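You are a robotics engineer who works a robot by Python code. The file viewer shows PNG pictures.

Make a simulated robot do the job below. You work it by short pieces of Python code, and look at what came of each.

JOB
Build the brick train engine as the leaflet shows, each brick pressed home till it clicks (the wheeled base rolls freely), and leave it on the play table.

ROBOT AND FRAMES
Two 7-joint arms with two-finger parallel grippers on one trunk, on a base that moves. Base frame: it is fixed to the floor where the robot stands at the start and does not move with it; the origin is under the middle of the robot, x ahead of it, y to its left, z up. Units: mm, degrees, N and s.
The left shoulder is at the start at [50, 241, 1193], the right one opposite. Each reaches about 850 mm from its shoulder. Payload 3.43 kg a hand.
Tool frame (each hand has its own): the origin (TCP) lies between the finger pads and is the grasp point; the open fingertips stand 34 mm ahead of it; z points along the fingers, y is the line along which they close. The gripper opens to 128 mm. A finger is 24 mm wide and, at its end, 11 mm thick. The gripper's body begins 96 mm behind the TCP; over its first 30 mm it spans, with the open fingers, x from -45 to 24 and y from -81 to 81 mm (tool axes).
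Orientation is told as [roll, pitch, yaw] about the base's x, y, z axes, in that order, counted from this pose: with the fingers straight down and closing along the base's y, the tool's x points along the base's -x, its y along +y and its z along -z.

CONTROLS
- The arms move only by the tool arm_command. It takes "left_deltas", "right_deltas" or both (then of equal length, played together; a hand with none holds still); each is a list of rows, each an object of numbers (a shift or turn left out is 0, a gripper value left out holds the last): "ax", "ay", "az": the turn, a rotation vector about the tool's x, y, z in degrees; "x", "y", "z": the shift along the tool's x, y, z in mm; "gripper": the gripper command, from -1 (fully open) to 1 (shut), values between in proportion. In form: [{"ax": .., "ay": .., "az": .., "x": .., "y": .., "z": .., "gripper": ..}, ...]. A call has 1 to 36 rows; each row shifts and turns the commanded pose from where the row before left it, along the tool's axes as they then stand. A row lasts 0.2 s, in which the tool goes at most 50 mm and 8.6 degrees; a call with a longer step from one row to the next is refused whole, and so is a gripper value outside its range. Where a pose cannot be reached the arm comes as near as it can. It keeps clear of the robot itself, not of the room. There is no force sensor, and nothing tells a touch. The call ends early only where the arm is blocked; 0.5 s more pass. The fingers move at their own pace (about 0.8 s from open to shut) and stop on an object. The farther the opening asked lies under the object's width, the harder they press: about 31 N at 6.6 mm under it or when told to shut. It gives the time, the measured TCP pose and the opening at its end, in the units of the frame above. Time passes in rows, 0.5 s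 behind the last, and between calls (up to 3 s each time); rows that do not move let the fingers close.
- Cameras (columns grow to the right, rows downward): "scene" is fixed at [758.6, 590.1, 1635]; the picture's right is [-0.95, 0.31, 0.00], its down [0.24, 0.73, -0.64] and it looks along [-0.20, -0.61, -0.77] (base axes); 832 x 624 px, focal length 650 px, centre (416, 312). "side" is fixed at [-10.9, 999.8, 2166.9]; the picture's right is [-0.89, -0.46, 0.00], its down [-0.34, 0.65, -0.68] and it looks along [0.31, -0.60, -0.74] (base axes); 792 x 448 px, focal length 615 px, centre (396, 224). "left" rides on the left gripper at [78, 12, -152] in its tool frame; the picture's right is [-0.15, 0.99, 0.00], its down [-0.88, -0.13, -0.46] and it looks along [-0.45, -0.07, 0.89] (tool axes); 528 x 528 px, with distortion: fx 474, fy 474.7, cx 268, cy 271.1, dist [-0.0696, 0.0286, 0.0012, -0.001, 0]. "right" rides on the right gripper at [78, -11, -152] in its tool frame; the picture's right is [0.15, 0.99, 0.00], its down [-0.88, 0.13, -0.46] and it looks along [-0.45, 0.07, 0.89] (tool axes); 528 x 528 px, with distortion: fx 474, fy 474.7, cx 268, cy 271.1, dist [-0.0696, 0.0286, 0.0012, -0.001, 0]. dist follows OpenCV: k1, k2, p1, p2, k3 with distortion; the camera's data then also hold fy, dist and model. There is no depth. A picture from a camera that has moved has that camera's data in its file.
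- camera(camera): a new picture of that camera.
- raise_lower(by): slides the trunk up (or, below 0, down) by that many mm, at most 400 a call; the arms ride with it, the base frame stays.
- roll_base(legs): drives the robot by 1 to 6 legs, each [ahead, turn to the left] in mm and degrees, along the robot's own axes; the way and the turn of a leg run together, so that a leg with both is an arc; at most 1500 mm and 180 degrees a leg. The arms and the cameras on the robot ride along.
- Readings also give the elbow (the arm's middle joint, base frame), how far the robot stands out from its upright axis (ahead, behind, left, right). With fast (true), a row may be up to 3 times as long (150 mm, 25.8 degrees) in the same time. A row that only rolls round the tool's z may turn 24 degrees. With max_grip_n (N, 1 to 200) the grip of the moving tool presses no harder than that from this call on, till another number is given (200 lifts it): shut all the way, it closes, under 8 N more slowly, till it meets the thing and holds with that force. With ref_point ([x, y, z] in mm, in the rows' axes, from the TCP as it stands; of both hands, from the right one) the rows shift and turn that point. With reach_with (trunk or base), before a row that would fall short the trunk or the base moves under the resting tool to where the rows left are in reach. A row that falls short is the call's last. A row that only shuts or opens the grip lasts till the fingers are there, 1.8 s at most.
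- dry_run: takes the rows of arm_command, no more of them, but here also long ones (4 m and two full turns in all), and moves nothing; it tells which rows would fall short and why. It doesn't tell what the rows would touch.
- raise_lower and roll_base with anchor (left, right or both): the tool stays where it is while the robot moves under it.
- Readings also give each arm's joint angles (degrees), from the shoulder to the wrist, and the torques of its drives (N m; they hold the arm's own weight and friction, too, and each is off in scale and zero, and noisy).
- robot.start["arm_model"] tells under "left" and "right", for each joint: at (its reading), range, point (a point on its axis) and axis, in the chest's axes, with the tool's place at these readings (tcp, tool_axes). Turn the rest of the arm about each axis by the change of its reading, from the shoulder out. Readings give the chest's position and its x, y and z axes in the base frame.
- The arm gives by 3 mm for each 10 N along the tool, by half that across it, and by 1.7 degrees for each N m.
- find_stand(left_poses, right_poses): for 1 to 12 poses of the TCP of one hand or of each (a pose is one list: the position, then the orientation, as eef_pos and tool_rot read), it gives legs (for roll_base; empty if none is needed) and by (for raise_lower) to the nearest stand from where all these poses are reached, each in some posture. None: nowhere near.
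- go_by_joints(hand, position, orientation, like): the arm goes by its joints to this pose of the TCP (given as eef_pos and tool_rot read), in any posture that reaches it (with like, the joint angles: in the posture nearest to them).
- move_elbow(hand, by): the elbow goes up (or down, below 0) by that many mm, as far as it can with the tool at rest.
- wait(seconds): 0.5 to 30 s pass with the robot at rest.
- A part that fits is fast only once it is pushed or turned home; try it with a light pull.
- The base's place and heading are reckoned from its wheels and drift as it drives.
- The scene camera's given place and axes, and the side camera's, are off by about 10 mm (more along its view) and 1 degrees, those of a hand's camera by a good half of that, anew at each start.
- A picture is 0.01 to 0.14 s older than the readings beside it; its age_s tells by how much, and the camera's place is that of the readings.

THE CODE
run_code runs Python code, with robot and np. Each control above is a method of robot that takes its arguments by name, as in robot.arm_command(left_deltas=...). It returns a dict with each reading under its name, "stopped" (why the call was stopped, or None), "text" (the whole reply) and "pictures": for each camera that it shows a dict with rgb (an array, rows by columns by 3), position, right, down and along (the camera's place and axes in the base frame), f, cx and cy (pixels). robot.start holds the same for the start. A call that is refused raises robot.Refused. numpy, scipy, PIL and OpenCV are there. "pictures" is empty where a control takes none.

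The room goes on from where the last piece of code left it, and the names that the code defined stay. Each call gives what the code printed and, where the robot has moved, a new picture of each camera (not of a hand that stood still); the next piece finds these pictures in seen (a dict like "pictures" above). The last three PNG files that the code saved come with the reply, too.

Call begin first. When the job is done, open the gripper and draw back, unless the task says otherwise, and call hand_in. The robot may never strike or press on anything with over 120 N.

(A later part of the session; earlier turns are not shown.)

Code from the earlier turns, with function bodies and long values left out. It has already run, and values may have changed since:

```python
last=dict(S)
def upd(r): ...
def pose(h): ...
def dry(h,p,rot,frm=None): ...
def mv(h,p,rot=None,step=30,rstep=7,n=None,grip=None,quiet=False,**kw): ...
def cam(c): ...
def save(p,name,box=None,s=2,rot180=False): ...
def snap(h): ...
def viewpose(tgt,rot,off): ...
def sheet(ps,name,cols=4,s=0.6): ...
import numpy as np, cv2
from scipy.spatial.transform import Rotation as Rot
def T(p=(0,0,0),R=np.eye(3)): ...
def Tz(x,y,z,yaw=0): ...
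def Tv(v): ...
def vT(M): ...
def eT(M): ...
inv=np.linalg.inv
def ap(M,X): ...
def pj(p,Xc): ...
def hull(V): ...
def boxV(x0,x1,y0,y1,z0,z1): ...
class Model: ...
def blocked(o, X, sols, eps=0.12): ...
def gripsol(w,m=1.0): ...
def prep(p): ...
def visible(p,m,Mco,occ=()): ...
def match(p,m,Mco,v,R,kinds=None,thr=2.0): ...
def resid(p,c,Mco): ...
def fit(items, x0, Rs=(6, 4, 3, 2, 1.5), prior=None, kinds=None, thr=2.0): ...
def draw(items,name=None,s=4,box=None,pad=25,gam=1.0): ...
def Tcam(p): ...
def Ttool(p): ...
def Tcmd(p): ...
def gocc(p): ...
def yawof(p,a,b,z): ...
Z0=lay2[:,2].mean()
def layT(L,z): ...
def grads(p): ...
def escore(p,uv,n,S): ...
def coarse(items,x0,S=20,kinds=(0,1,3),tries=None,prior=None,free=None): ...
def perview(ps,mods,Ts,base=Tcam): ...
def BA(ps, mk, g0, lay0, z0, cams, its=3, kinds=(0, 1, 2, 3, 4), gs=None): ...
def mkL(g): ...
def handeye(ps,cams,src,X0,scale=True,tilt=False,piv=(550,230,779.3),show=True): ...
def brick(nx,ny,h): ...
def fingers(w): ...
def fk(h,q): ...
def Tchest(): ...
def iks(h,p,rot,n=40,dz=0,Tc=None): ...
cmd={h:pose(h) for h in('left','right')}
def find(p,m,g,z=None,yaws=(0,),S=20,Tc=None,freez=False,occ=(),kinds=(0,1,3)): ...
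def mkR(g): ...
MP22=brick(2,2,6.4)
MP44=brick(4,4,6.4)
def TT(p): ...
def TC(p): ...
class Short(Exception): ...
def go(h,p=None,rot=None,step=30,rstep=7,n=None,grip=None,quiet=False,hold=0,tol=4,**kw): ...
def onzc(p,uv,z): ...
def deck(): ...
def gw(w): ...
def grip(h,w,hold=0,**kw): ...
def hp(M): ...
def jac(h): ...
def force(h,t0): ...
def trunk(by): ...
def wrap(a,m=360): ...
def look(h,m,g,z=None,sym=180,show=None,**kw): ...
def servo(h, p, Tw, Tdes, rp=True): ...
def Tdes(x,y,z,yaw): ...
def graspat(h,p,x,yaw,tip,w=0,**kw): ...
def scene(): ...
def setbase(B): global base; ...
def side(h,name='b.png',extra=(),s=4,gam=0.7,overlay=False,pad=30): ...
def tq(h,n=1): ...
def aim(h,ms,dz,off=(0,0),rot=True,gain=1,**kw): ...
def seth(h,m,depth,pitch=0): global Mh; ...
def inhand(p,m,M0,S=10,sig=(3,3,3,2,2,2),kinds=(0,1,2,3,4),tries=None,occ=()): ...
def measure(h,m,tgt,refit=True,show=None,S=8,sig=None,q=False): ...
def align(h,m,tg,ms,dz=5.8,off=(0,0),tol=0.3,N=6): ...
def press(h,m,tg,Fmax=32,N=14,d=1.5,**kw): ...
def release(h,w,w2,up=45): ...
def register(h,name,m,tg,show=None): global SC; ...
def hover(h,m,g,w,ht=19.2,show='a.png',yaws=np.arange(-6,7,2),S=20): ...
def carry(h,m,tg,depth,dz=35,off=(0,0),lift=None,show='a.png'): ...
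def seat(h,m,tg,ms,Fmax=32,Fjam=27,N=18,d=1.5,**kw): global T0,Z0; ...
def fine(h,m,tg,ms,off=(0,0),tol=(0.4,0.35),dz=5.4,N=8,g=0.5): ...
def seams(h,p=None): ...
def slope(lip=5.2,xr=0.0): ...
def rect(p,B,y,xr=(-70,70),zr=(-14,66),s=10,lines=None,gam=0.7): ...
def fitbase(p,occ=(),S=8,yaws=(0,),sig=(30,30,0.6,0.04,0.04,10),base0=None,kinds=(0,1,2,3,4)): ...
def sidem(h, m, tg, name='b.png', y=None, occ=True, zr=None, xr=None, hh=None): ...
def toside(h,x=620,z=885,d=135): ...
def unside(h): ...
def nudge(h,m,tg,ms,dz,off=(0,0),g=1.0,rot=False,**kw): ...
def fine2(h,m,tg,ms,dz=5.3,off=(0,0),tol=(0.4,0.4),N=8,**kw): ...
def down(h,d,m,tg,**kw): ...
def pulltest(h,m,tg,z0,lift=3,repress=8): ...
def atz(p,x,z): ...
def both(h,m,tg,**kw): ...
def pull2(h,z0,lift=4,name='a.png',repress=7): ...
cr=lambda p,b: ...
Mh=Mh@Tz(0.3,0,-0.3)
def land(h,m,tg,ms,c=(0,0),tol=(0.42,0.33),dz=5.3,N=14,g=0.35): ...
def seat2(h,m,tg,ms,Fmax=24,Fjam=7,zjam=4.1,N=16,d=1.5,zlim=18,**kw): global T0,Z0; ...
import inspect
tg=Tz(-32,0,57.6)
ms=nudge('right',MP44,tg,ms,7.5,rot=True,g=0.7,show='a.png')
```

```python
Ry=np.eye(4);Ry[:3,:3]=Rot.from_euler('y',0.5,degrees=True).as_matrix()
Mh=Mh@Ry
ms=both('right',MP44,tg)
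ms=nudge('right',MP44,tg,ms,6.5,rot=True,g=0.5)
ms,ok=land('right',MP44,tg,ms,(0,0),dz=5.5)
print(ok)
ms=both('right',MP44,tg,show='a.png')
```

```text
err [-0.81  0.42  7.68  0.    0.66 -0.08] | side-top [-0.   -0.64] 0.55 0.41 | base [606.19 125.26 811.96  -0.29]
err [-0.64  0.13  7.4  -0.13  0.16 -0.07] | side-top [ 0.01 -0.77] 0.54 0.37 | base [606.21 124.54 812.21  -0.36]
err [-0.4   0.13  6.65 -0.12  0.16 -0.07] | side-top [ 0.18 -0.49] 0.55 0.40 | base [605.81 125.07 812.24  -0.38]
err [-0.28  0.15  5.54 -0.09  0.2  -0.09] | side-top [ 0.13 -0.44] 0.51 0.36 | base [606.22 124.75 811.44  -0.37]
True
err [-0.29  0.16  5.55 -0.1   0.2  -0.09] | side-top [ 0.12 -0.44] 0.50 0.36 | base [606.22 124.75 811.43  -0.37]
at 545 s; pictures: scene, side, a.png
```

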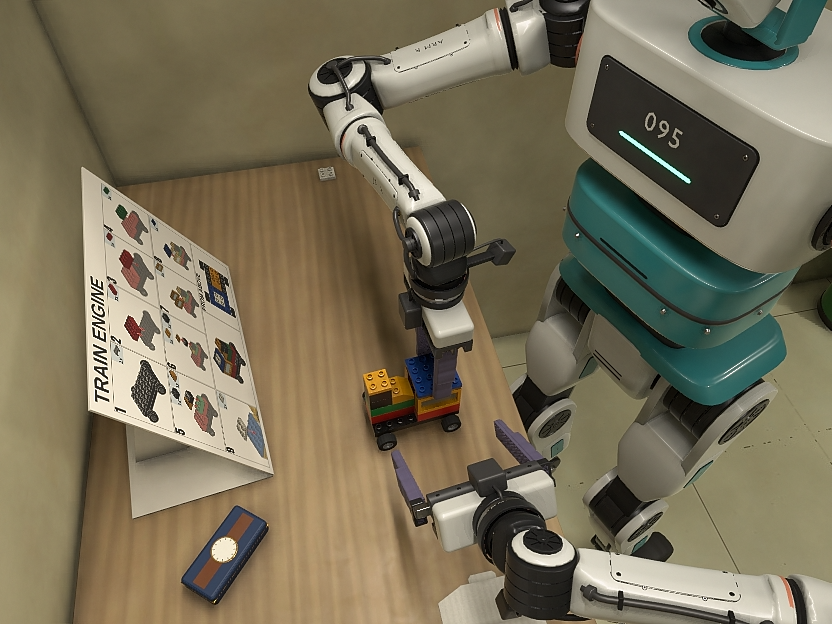

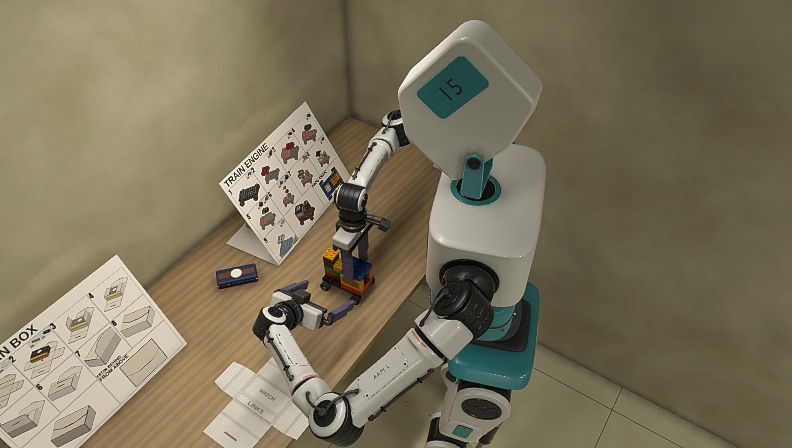

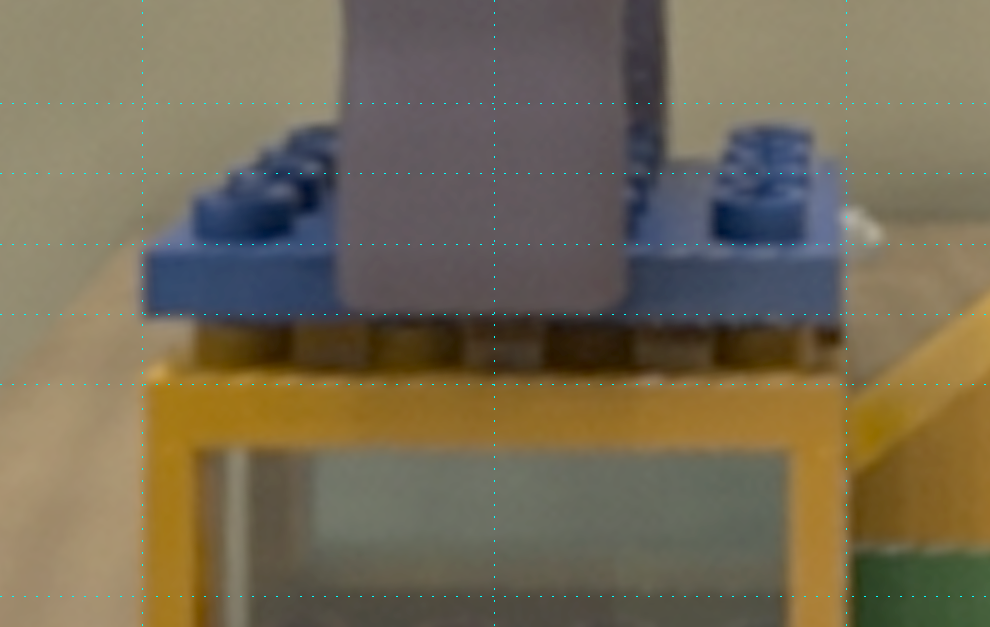

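```python
ms,ok=seat2('right',MP44,tg,ms,Fmax=30,Fjam=12,zjam=4.1,show='a.png')
print(ok,Z0,cmd['right'][0])
```

```text
cmd z 909.7 F [ 0.12 -0.53 -0.09] err [-0.26  0.06  4.05 -0.15  0.18 -0.06] | side-top [ 0.03 -0.38] 0.55 0.40 | base [606.64 124.52 811.99  -0.37]
cmd z 908.2 F [-0.19 -0.53  2.68] err [-0.19  0.05  3.75 -0.14  0.17 -0.06] | side-top [ 0.1  -0.45] 0.54 0.40 | base [606.63 124.5  811.98  -0.37]
cmd z 906.7 F [ 0.04 -0.61  4.05] err [-0.59  0.06  3.48 -0.14  0.15 -0.08] | side-top [-0.32 -0.55] 0.54 0.36 | base [606.72 124.5  812.03  -0.36]
cmd z 905.2 F [ 0.43 -1.65  9.49] err [-0.48  0.13  3.1  -0.1   0.1  -0.07] | side-top [-0.2  -0.75] 0.53 0.32 | base [607.11 124.35 811.95  -0.37]
cmd z 903.7 F [ 0.75 -2.6  11.86] err [-0.67  0.14  2.98 -0.1   0.08 -0.06] | side-top [-0.4  -0.78] 0.53 0.38 | base [606.76 124.41 811.96  -0.38]
cmd z 902.2 F [ 0.83 -4.45 18.49] err [-0.26  0.21  2.89 -0.11  0.03 -0.08] | side-top [-0.01 -0.68] 0.52 0.43 | base [607.23 124.43 812.21  -0.38]
cmd z 900.7 F [-0.22 -3.07 18.67] err [-0.08  0.23  2.71 -0.1   0.   -0.06] | side-top [ 0.16 -0.75] 0.54 0.39 | base [607.68 124.44 812.19  -0.39]
cmd z 899.2 F [ 0.28 -4.91 20.36] err [-0.31  0.25  1.08 -0.16 -0.04 -0.02] | side-top [-0.06 -0.68] 0.52 0.39 | base [607.29 125.29 812.43  -0.39]
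cmd z 897.7 F [-0.   -4.11 19.67] err [-0.39  0.24  0.24 -0.11 -0.03 -0.02] | side-top [-0.11 -0.6 ] 0.54 0.46 | base [606.82 124.97 812.09  -0.39]
cmd z 896.2 F [ 0.41 -5.38 24.15] err [-0.18  0.25  0.49 -0.12  0.08 -0.01] | side-top [ 0.09 -0.29] 0.56 0.48 | base [607.36 124.52 811.71  -0.44]
cmd z 894.7 F [-0.1  -5.84 26.43] err [-0.18  0.27  0.52 -0.12  0.09 -0.01] | side-top [ 0.09 -0.16] 0.56 0.41 | base [607.14 124.56 811.74  -0.45]
cmd z 893.2 F [-0.34 -7.61 33.76] err [-0.37  0.26  0.43 -0.12 -0.02 -0.01] | side-top [-0.13 -0.21] 0.55 0.38 | base [607.2  124.94 811.8   -0.4 ]
True 905.6335309551256 [571.39 125.08 893.18]
at 552 s; pictures: scene, right, side, a.png
```

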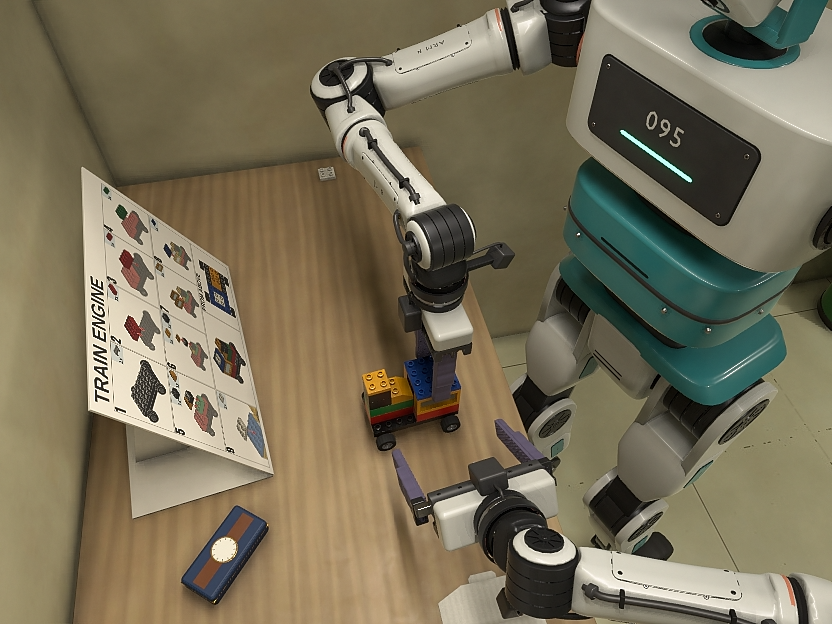

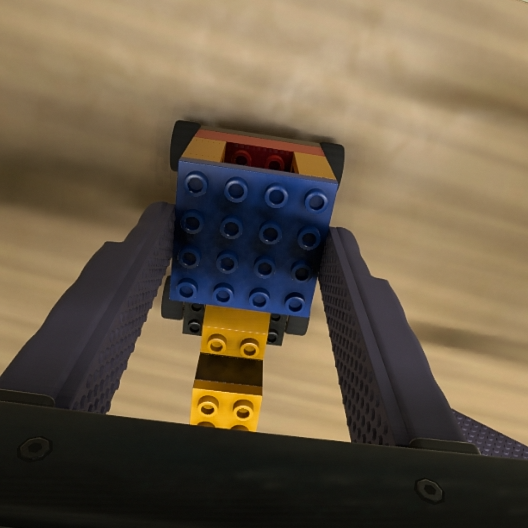

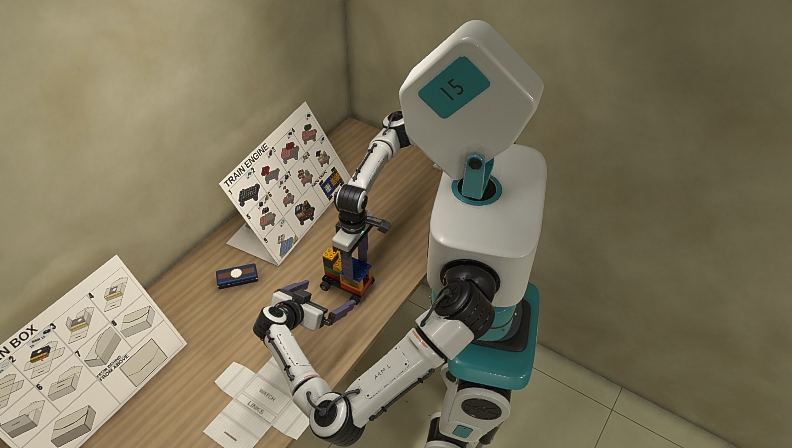

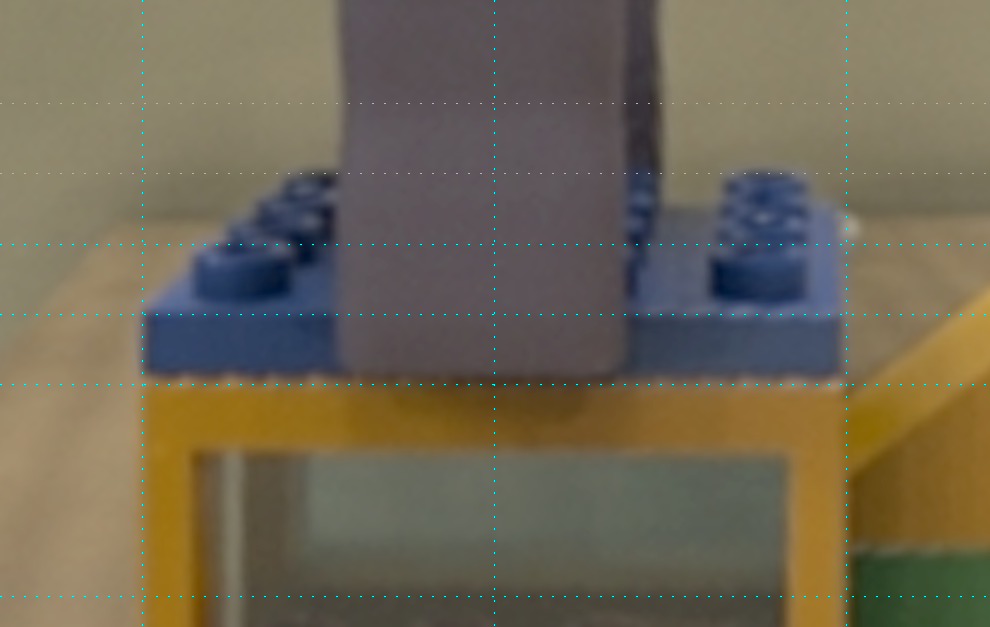

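```python
a1,b1=pull2('right',Z0+0.3)
```

```text
F [ 0.15 -0.95  1.01] [-0.26 -0.32 -2.49]
again [-0.1  -2.67 16.21]
at 558 s; pictures: scene, side, a.png
```

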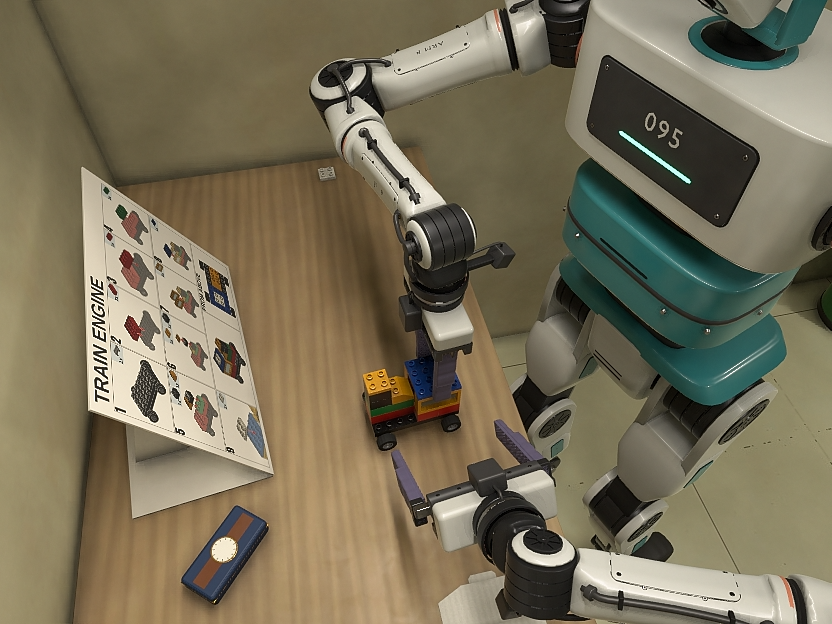

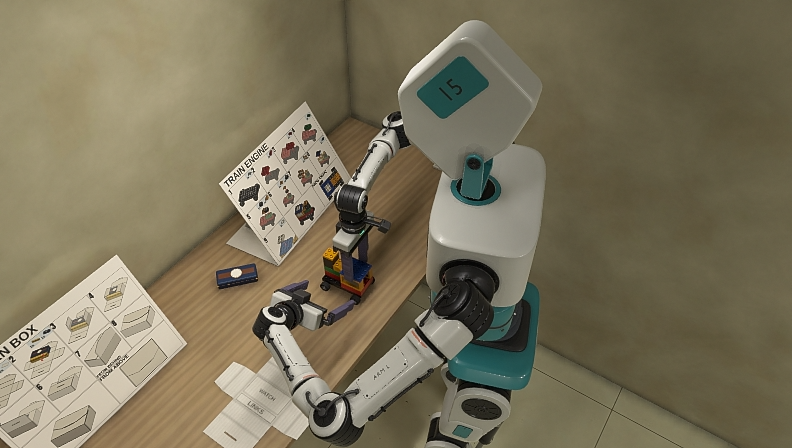

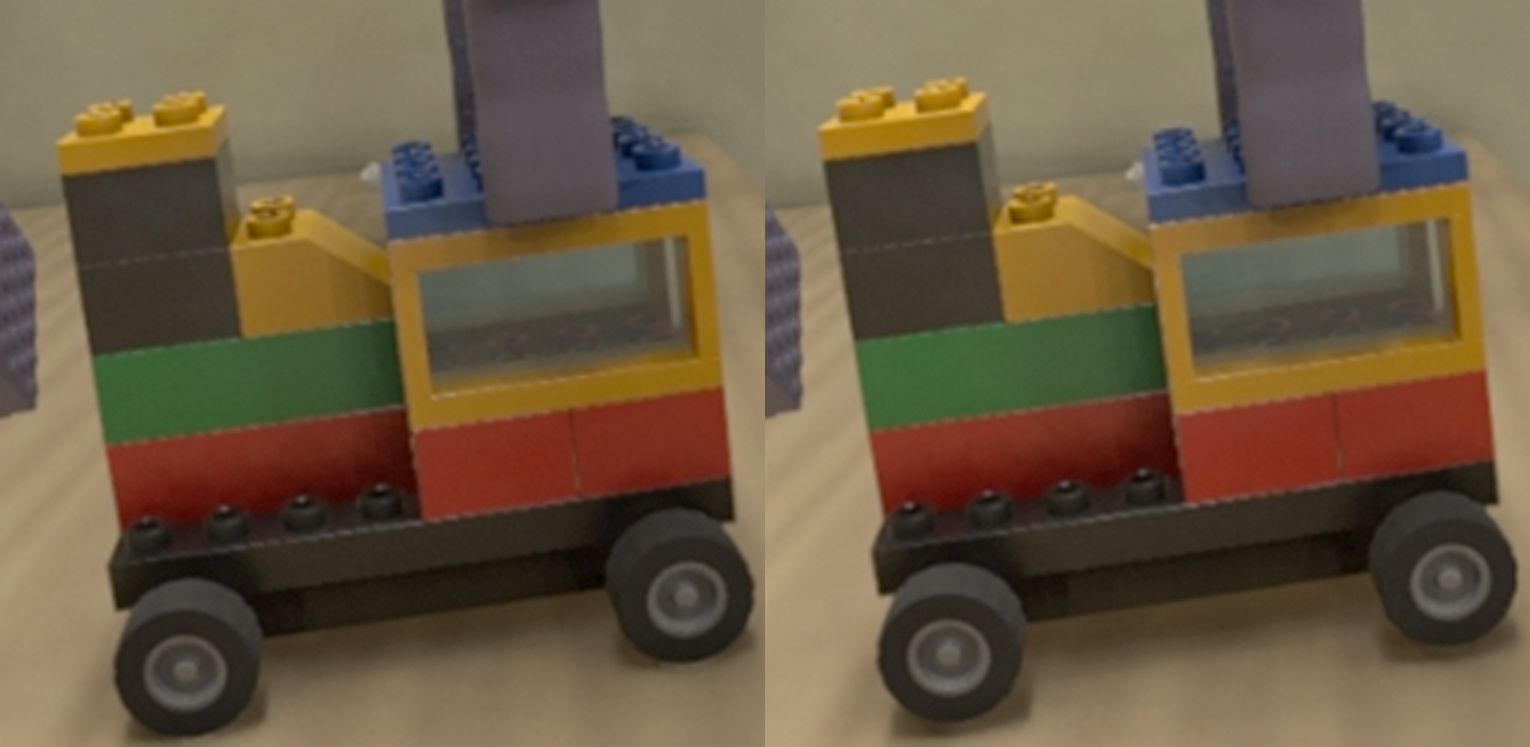

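```python
release('right',64,80)
register('right','blue',MP44,tg,show='a.png')
go('right',[600,-100,960],[0,0,0],step=25,hold=1)
for yaw in (0,-45,-90,90):
    print(yaw);print(dry('right',[591,-440,870],[0,0,yaw],frm=cmd['right']))
print(last['right_joints'] if 'right_joints' in last else list(last.keys()))
```

```text
69.0 80.0
base [606.22 125.56 811.91  -0.04  -0.06  -0.5 ] 0.71 0.81 | last part off by [-0.14  0.04  0.51 -0.08 -0.45  0.09] 0.92
right cmd [ 600. -100.  960.] [0. 0. 0.] -> meas [601.8 -99.7 960.3] [0.1, 0.1, 0.1] w 80.0 elb [475.6, -371.9, 1196.4] 
0
every row is in reach
None
-45
every row is in reach
None
-90
every row is in reach
None
90
every row is in reach
None
['stopped', 'text', 'time', 'left_eef_pos', 'left_tool_rot', 'left_width', 'left_joint angles', 'left_joint torques', 'left_elbow', 'right_eef_pos', 'right_tool_rot', 'right_width', 'right_joint angles', 'right_joint torques', 'right_elbow', 'trunk travel left (down, up)', 'robot x, y, heading', 'stands out', 'chest position', 'chest axes', 'pictures', 'arm_model', "left joints allow a turn about the tool's z of", 'taken', 'left hand out of reach, approached as far as the arm can', "right joints allow a turn about the tool's z of", 'right hand out of reach, approached as far as the arm can']
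at 564 s; pictures: scene, right, side, a.png
```

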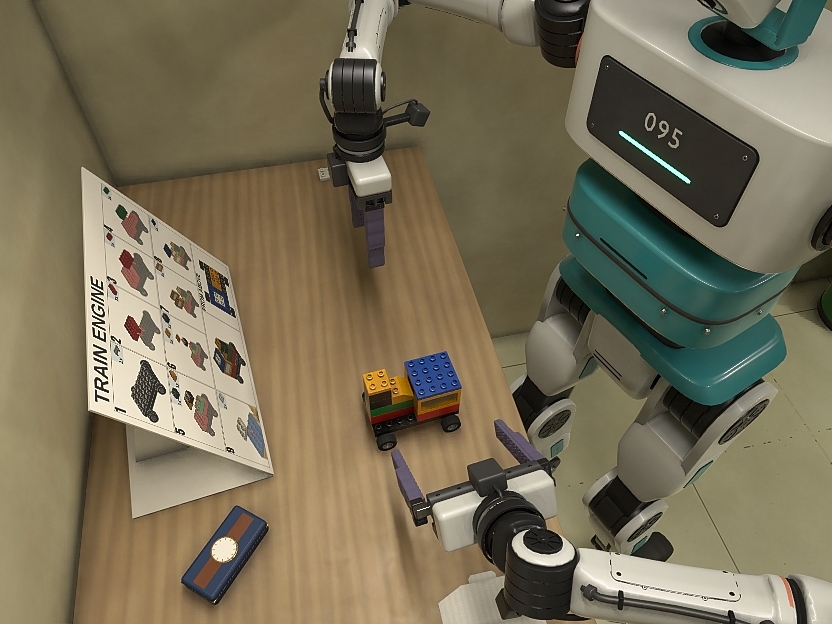

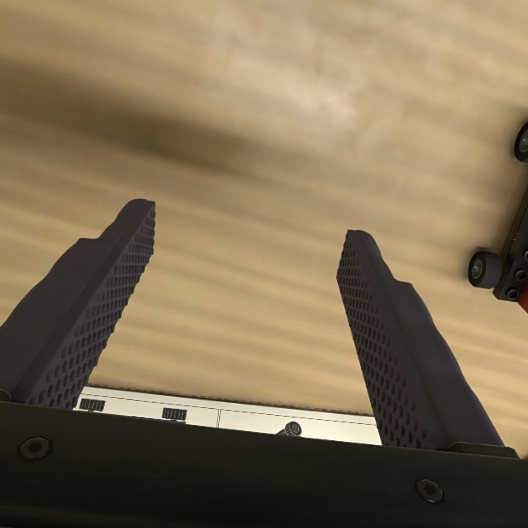

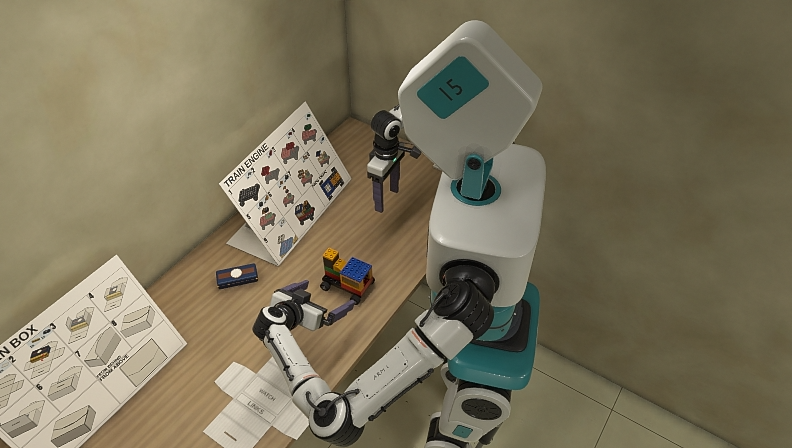

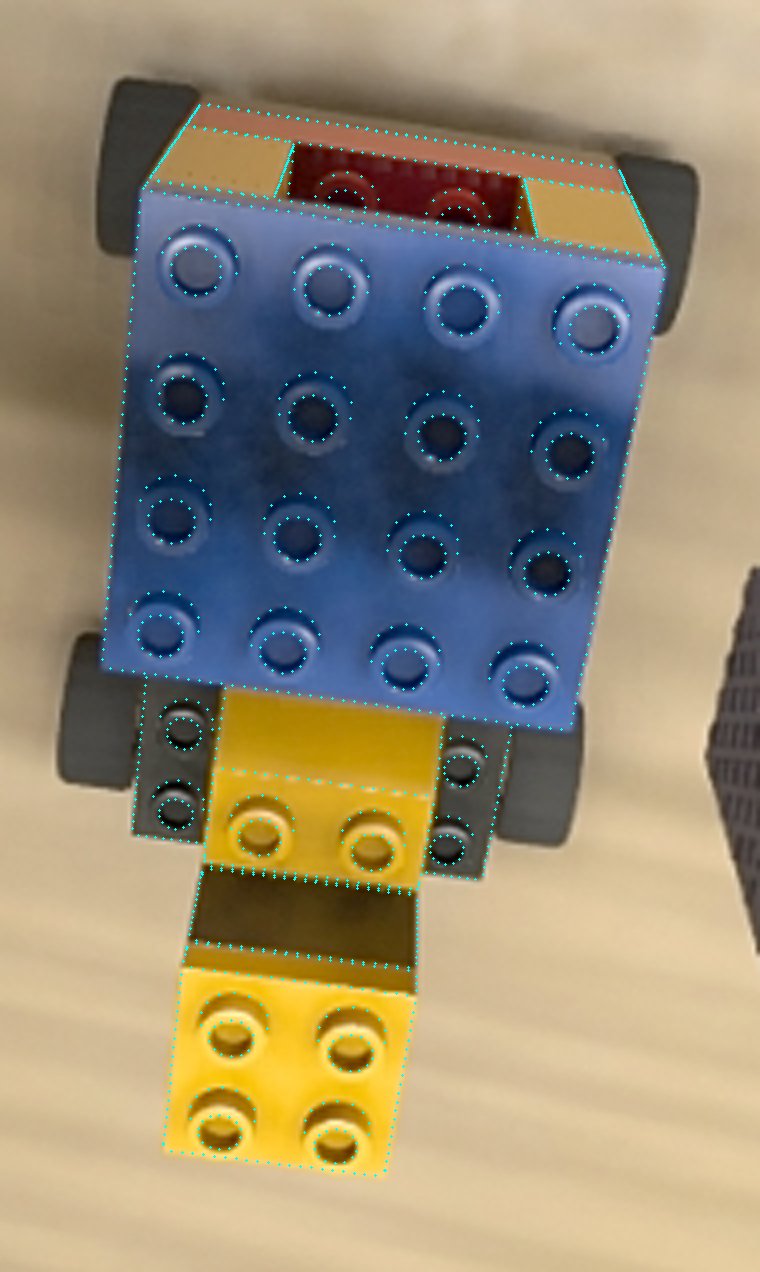

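```python
go('right',[590,-220,930],[0,0,-45],step=25,hold=1,grip=gw(46))
print(last['right_joint angles'])
go('right',[590,-320,900],[0,0,-90],step=25,hold=1)
print(last['right_joint angles'])
```

```text
right cmd [ 590. -220.  930.] [  0.   0. -45.] -> meas [ 591.5 -217.3  930.5] [-0.2, -0.1, -45.2] w 45.8 elb [377.0, -412.5, 1237.5] 
[63.1, 96.6, -78.0, 127.2, 83.3, -76.5, 91.5]
right cmd [ 590. -320.  900.] [  0.   0. -90.] -> meas [ 591.4 -319.   899.3] [-0.3, -0.2, -90.3] w 45.8 elb [335.1, -417.6, 1256.8] 
[65.6, 104.6, -89.3, 114.7, 85.6, -66.9, 115.9]
at 568 s; pictures: scene, right, side
```

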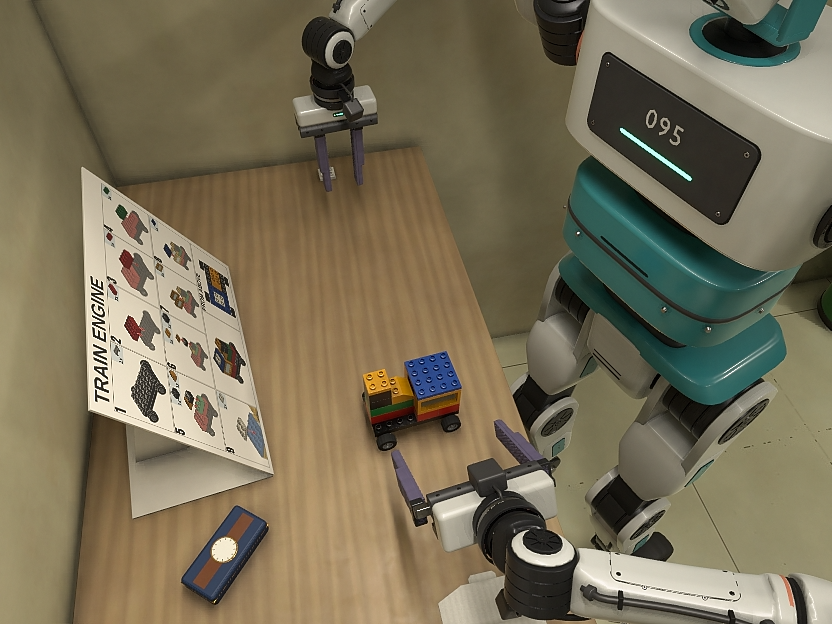

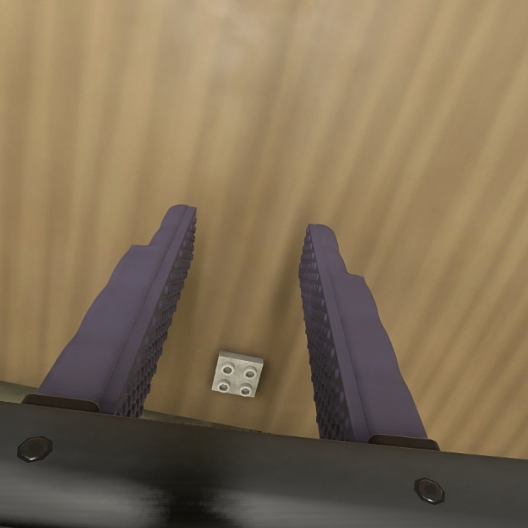

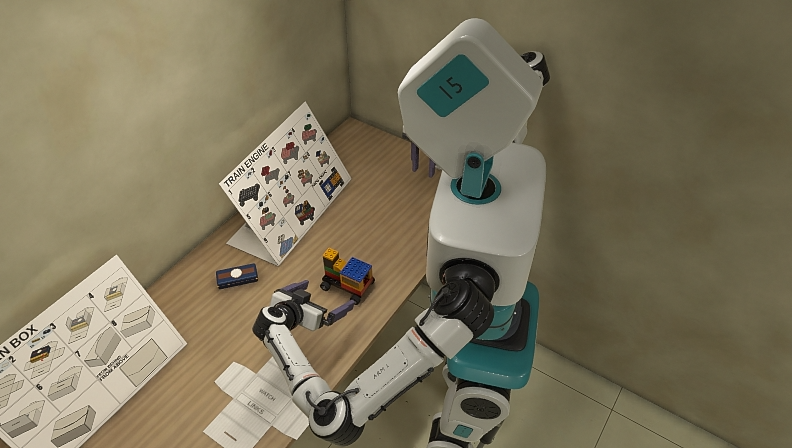

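```python
p,x,i=look('right',MP22,[591,-460,-90],freez=False,z=781,yaws=np.arange(-20,21,3),S=30,show='a.png')
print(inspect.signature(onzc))
for uv in [(5,384),(170,417),(255,431)]:
    print(onzc(p,uv,780))
```

```text
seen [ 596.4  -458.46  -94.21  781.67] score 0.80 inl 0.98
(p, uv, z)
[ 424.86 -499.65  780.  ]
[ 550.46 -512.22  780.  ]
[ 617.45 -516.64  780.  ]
at 568 s; pictures: a.png
```

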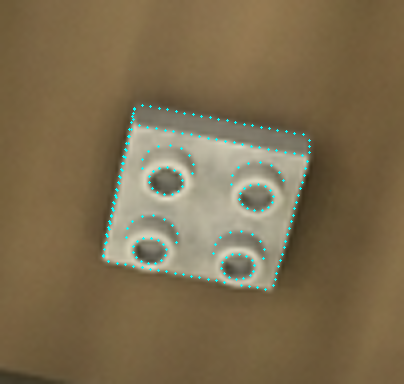

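```python
r=upd(robot.move_elbow(hand='right',by=40));print(last['right_elbow'],last['right_eef_pos'],last['right_tool_rot'],last['right_joint angles'])
cmd['right']=pose('right')
go('right',[596,-380,880],[0,0,-94],step=20,hold=1)
go('right',[596,-420,865],[0,0,-94],step=15,hold=1)
print(last['right_joint angles'])
```

```text
[350.7, -409.5, 1293.3] [591.9, -319.2, 899.0] [-0.1, -0.2, -90.2] [33.2, 107.1, -63.4, 114.9, 91.5, -58.2, 115.9]
right cmd [ 596. -380.  880.] [  0.   0. -94.] -> meas [ 597.8 -381.9  880.3] [-0.4, 0.2, -93.7] w 45.8 elb [353.5, -413.7, 1294.2] 
right cmd [ 596. -420.  865.] [  0.   0. -94.] -> meas [ 597.1 -419.4  866. ] [-0.3, 0.1, -93.7] w 45.8 elb [359.4, -411.3, 1286.7] 
[32.2, 105.3, -71.4, 95.4, 102.3, -51.8, 96.5]
at 571 s; pictures: scene, right, side
```

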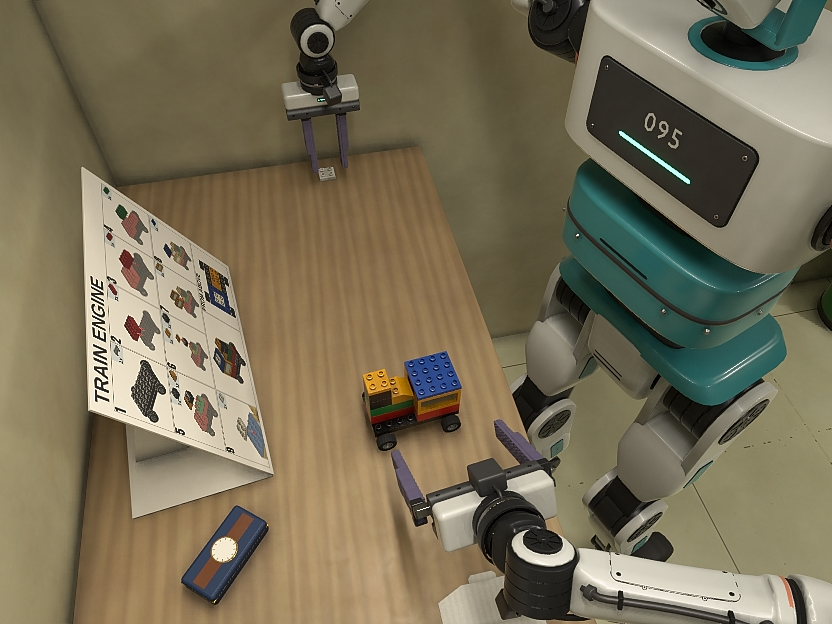

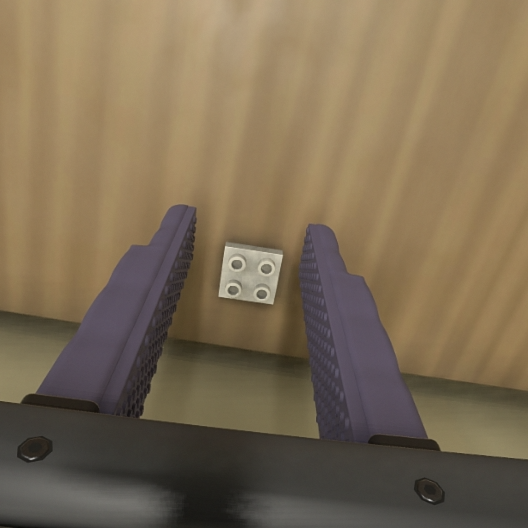

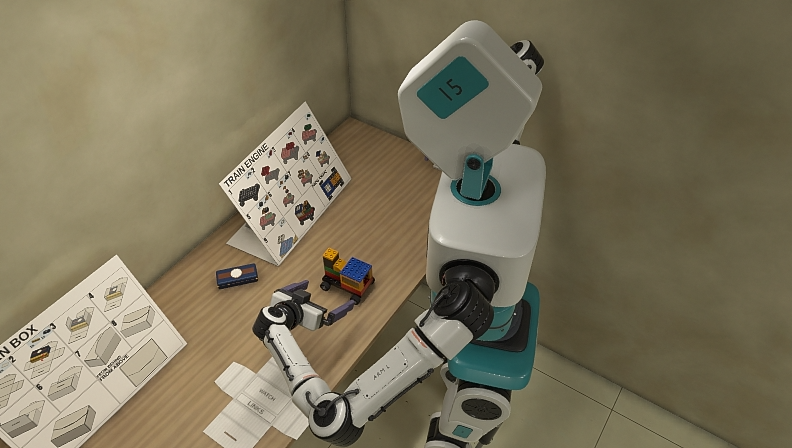

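```python
p,x,i=look('right',MP22,[596,-458,-94],freez=True,z=781,yaws=np.arange(-6,7,2),S=12)
pos,R=servo('right',p,None,Tdes(x[0],x[1],x[3]+6.4+50,x[2]))
print(pos)
go('right',pos,R,step=8,hold=1)
p,x,i=look('right',MP22,x,freez=True,z=781,S=8,show='a.png')
print(eT(inv(TT(p))@Tz(x[0],x[1],x[3],x[2])))
```

```text
seen [ 597.85 -458.96  -94.18  782.25] score 0.86 inl 1.00
[ 597.07 -459.05  838.06]
right cmd [ 597.07 -459.05  838.06] [  0.24  -0.08 -94.48] -> meas [ 598.4 -458.4  840.1] [-0.2, -0.1, -94.2] w 45.8 elb [372.9, -413.5, 1267.0] 
seen [ 598.29 -459.68  -94.21  781.81] score 0.85 inl 1.00
[   0.12    0.38   57.54 -179.81   -0.03 -179.99]
at 573 s; pictures: scene, right, side, a.png
```

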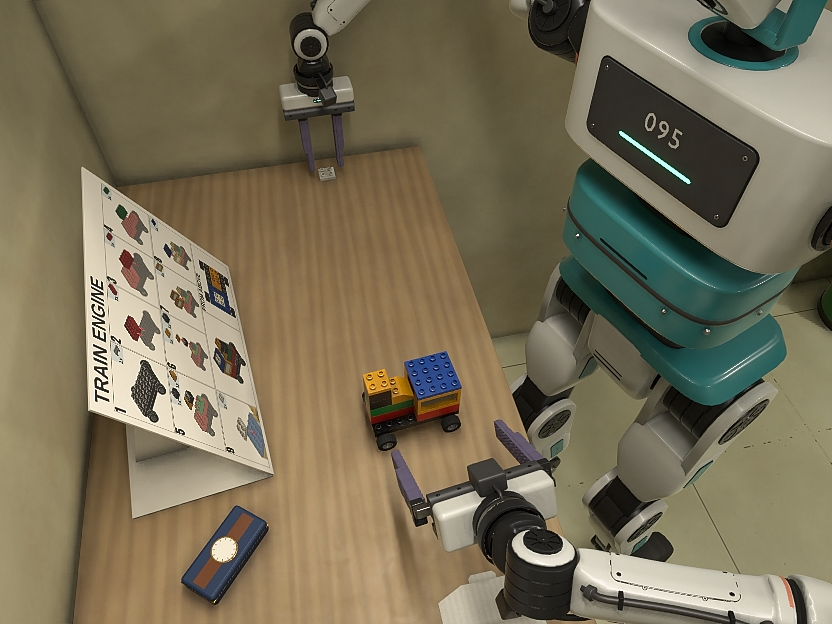

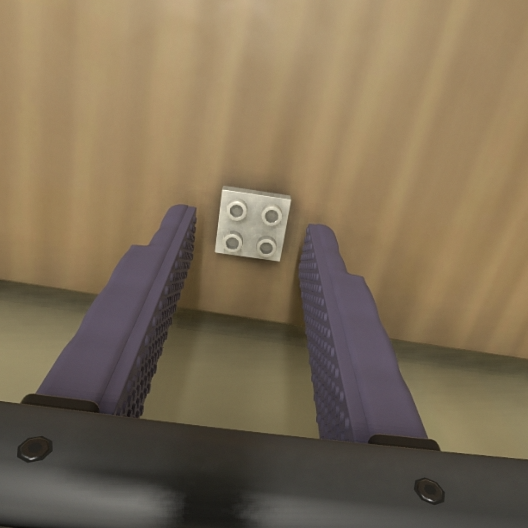

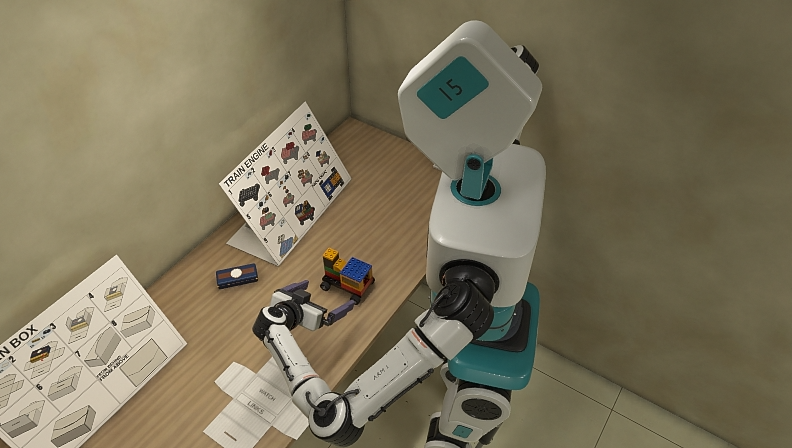

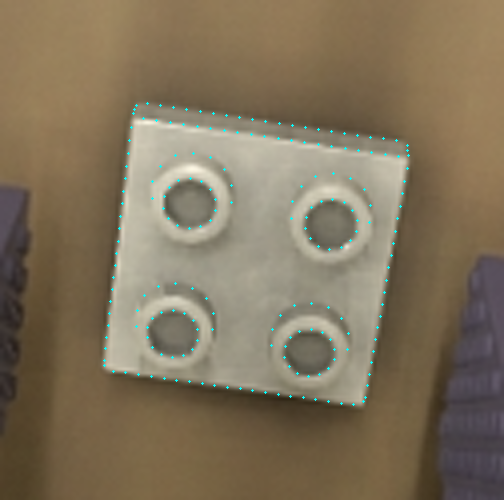

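```python
pos,R=servo('right',p,None,Tdes(x[0],x[1],x[3]+38.5,x[2]))
go('right',pos,R,step=6,hold=1)
p,x,i=look('right',MP22,x,freez=True,z=781,S=6,show='a.png')
print(eT(inv(TT(p))@Tz(x[0],x[1],x[3],x[2])))
for k in range(3):
    p=snap('right');x,i=find(p,MP22,x[:3],z=x[3],freez=True,S=4);print(eT(inv(TT(p))@Tz(x[0],x[1],x[3],x[2])))
```

```text
right cmd [ 597.26 -458.97  819.03] [  0.43  -0.05 -94.49] -> meas [ 598.2 -458.8  821.2] [0.3, -0.2, -94.2] w 45.8 elb [374.6, -414.3, 1257.8] 
seen [ 598.15 -459.34  -94.12  781.76] score 0.86 inl 1.00
[  0.47   0.16  39.05 179.66  -0.19 179.89]
[  0.47   0.16  39.04 179.66  -0.19 179.89]
[  0.47   0.16  39.04 179.66  -0.19 179.89]
[  0.48   0.16  39.04 179.66  -0.19 179.89]
at 574 s; pictures: scene, right, side, a.png
```

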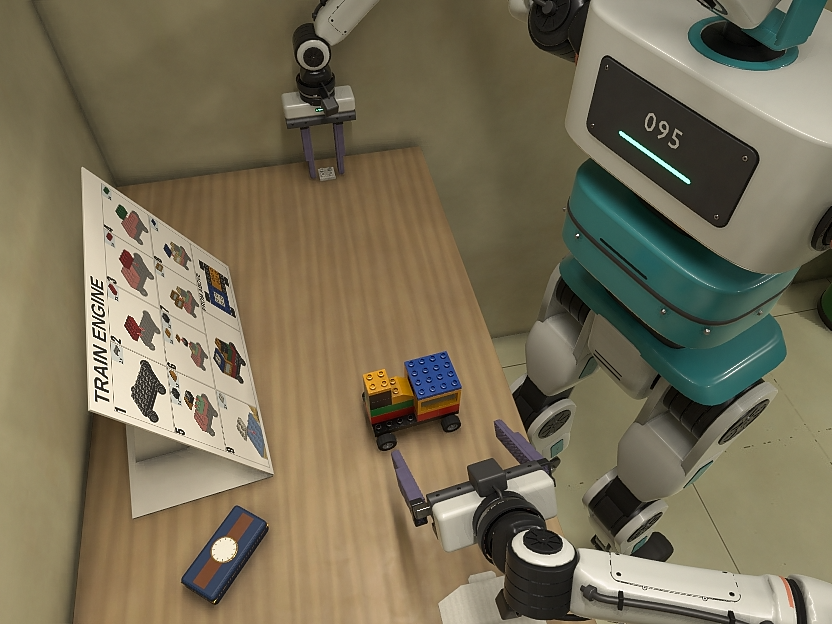

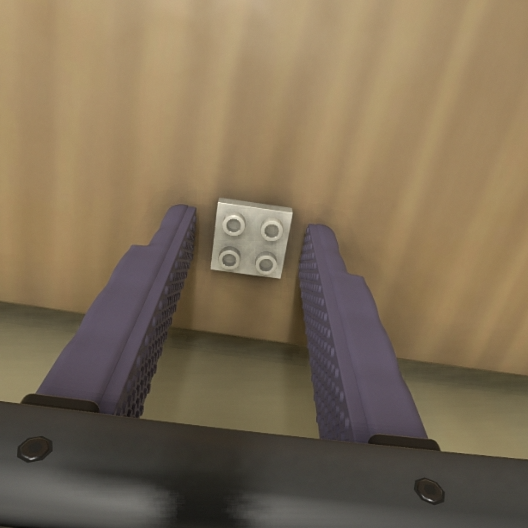

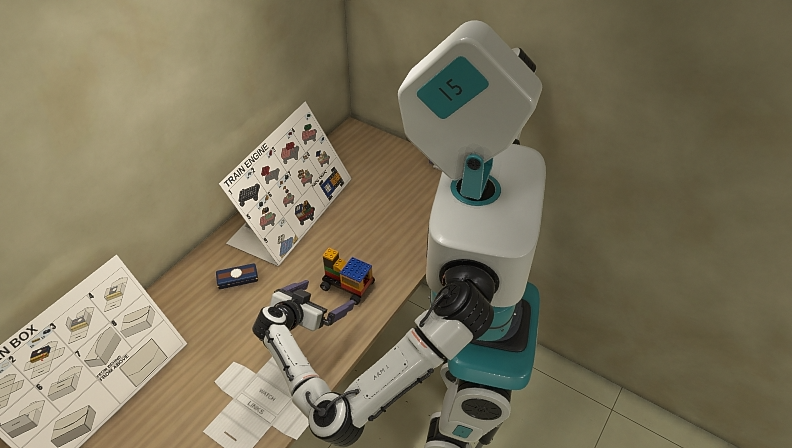

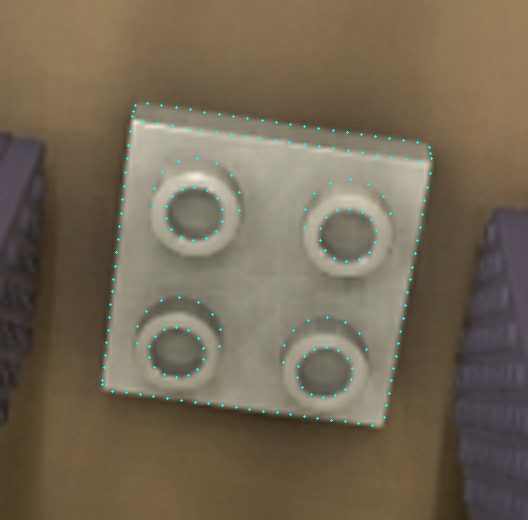

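```python
go('right',cmd['right'][0]+[0,0,-2.7],step=2,hold=1)
p=snap('right');x,i=find(p,MP22,x[:3],z=x[3],freez=True,S=4);e=eT(inv(TT(p))@Tz(x[0],x[1],x[3],x[2]));print(e)
if e[2]>37.0:
    go('right',cmd['right'][0]+[0,0,36.4-e[2]],step=2,hold=1)
    p=snap('right');x,i=find(p,MP22,x[:3],z=x[3],freez=True,S=4);e=eT(inv(TT(p))@Tz(x[0],x[1],x[3],x[2]));print(e)
print(grip('right',0,hold=1))
seth('right',MP22,e[2])
go('right',cmd['right'][0]+[0,2,12],step=4,hold=1)
seth('right',MP22,Mh[2,3])
```

```text
right cmd [ 597.26 -458.97  816.33] [  0.43  -0.05 -94.49] -> meas [ 597.3 -458.2  818.6] [0.3, -0.2, -94.2] w 45.8 elb [377.2, -410.6, 1256.8] 
[  0.44   0.28  37.01 179.67  -0.17 179.89]
right cmd [ 597.26 -458.97  815.72] [  0.43  -0.05 -94.49] -> meas [ 596.6 -458.   817.5] [0.3, -0.2, -94.2] w 45.8 elb [379.2, -410.1, 1254.5] 
[  0.31   0.27  36.12 179.66  -0.16 179.97]
30.7
in hand [ -0.42  -0.45 -35.96  -0.    -0.03   0.14] 0.84 0.99
right cmd [ 597.26 -456.97  827.72] [  0.43  -0.05 -94.49] -> meas [ 595.  -457.6  828.9] [0.4, -0.1, -94.1] w 30.7 elb [373.6, -413.7, 1262.0] 
in hand [ -0.54  -0.45 -35.74  -0.    -0.04   0.13] 0.77 0.96
at 577 s; pictures: scene, right, side
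```

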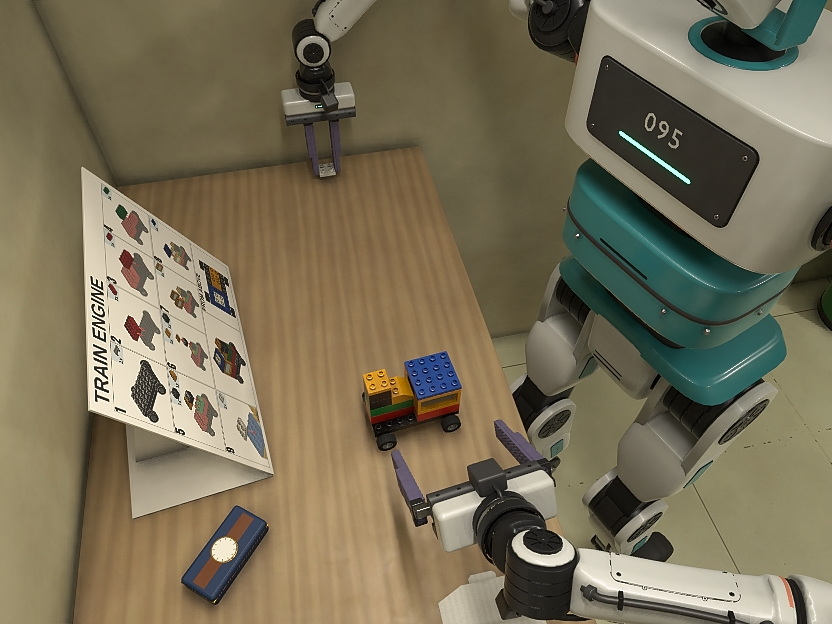

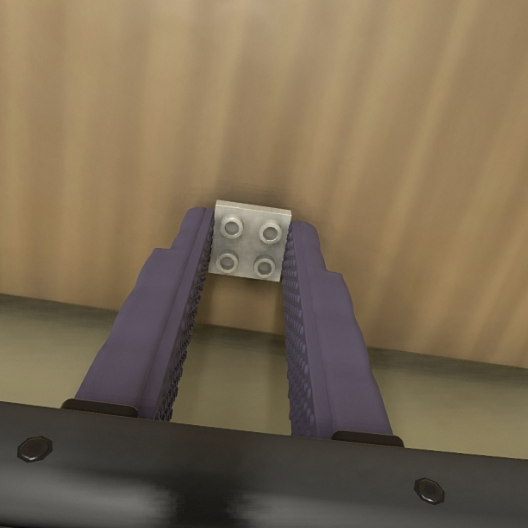

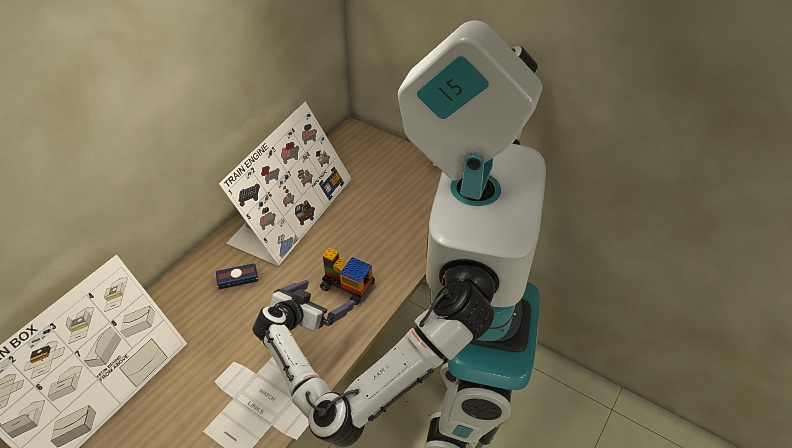

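```python
go('right',[595,-400,865],step=15,quiet=True)
go('right',[590,-320,900],[0,0,-90],step=25,quiet=True)
go('right',[590,-220,930],[0,0,-45],step=25,hold=1)
go('right',[600,-100,950],[0,0,0],step=25,hold=1)
tg=Tz(-32,0,64)
ms=carry('right',MP22,tg,36,dz=18,lift=950)
ms=both('right',MP22,tg,show='b.png')
```

```text
right cmd [ 590. -220.  930.] [  0.   0. -45.] -> meas [ 591.1 -221.   931.4] [-0.2, 0.0, -44.7] w 30.7 elb [378.6, -413.1, 1264.7] 
right cmd [ 600. -100.  950.] [0. 0. 0.] -> meas [ 600.1 -101.1  952.6] [-0.2, 0.4, 0.1] w 30.7 elb [469.0, -368.7, 1157.7] 
in hand [ -0.32  -0.41 -36.18  -0.     0.05   0.16] 0.67 0.91
right cmd [574.23 125.84 950.  ] [ 0.   0.  -0.5] -> meas [574.  120.9 951.8] [0.2, 0.2, -0.1] w 30.7 elb [601.2, -172.9, 1134.9] 
in hand [ -0.19  -0.37 -36.37  -0.     0.05   0.13] 0.71 0.84
width 30.7
err [-1.4  -1.25 19.72  0.26  0.42  0.55] | hand [ -0.27  -0.37 -36.22   0.1 ] 0.86 | base [606.   124.72 812.01  -0.05  -0.43] 0.71 0.83
err [-0.8  -1.24 18.36  0.26  0.37  0.45] | side-top [ 0.52 -1.22] 0.56 0.38 | base [606.   124.71 811.99  -0.43]
at 588 s; pictures: scene, right, side, a.png, b.png
```

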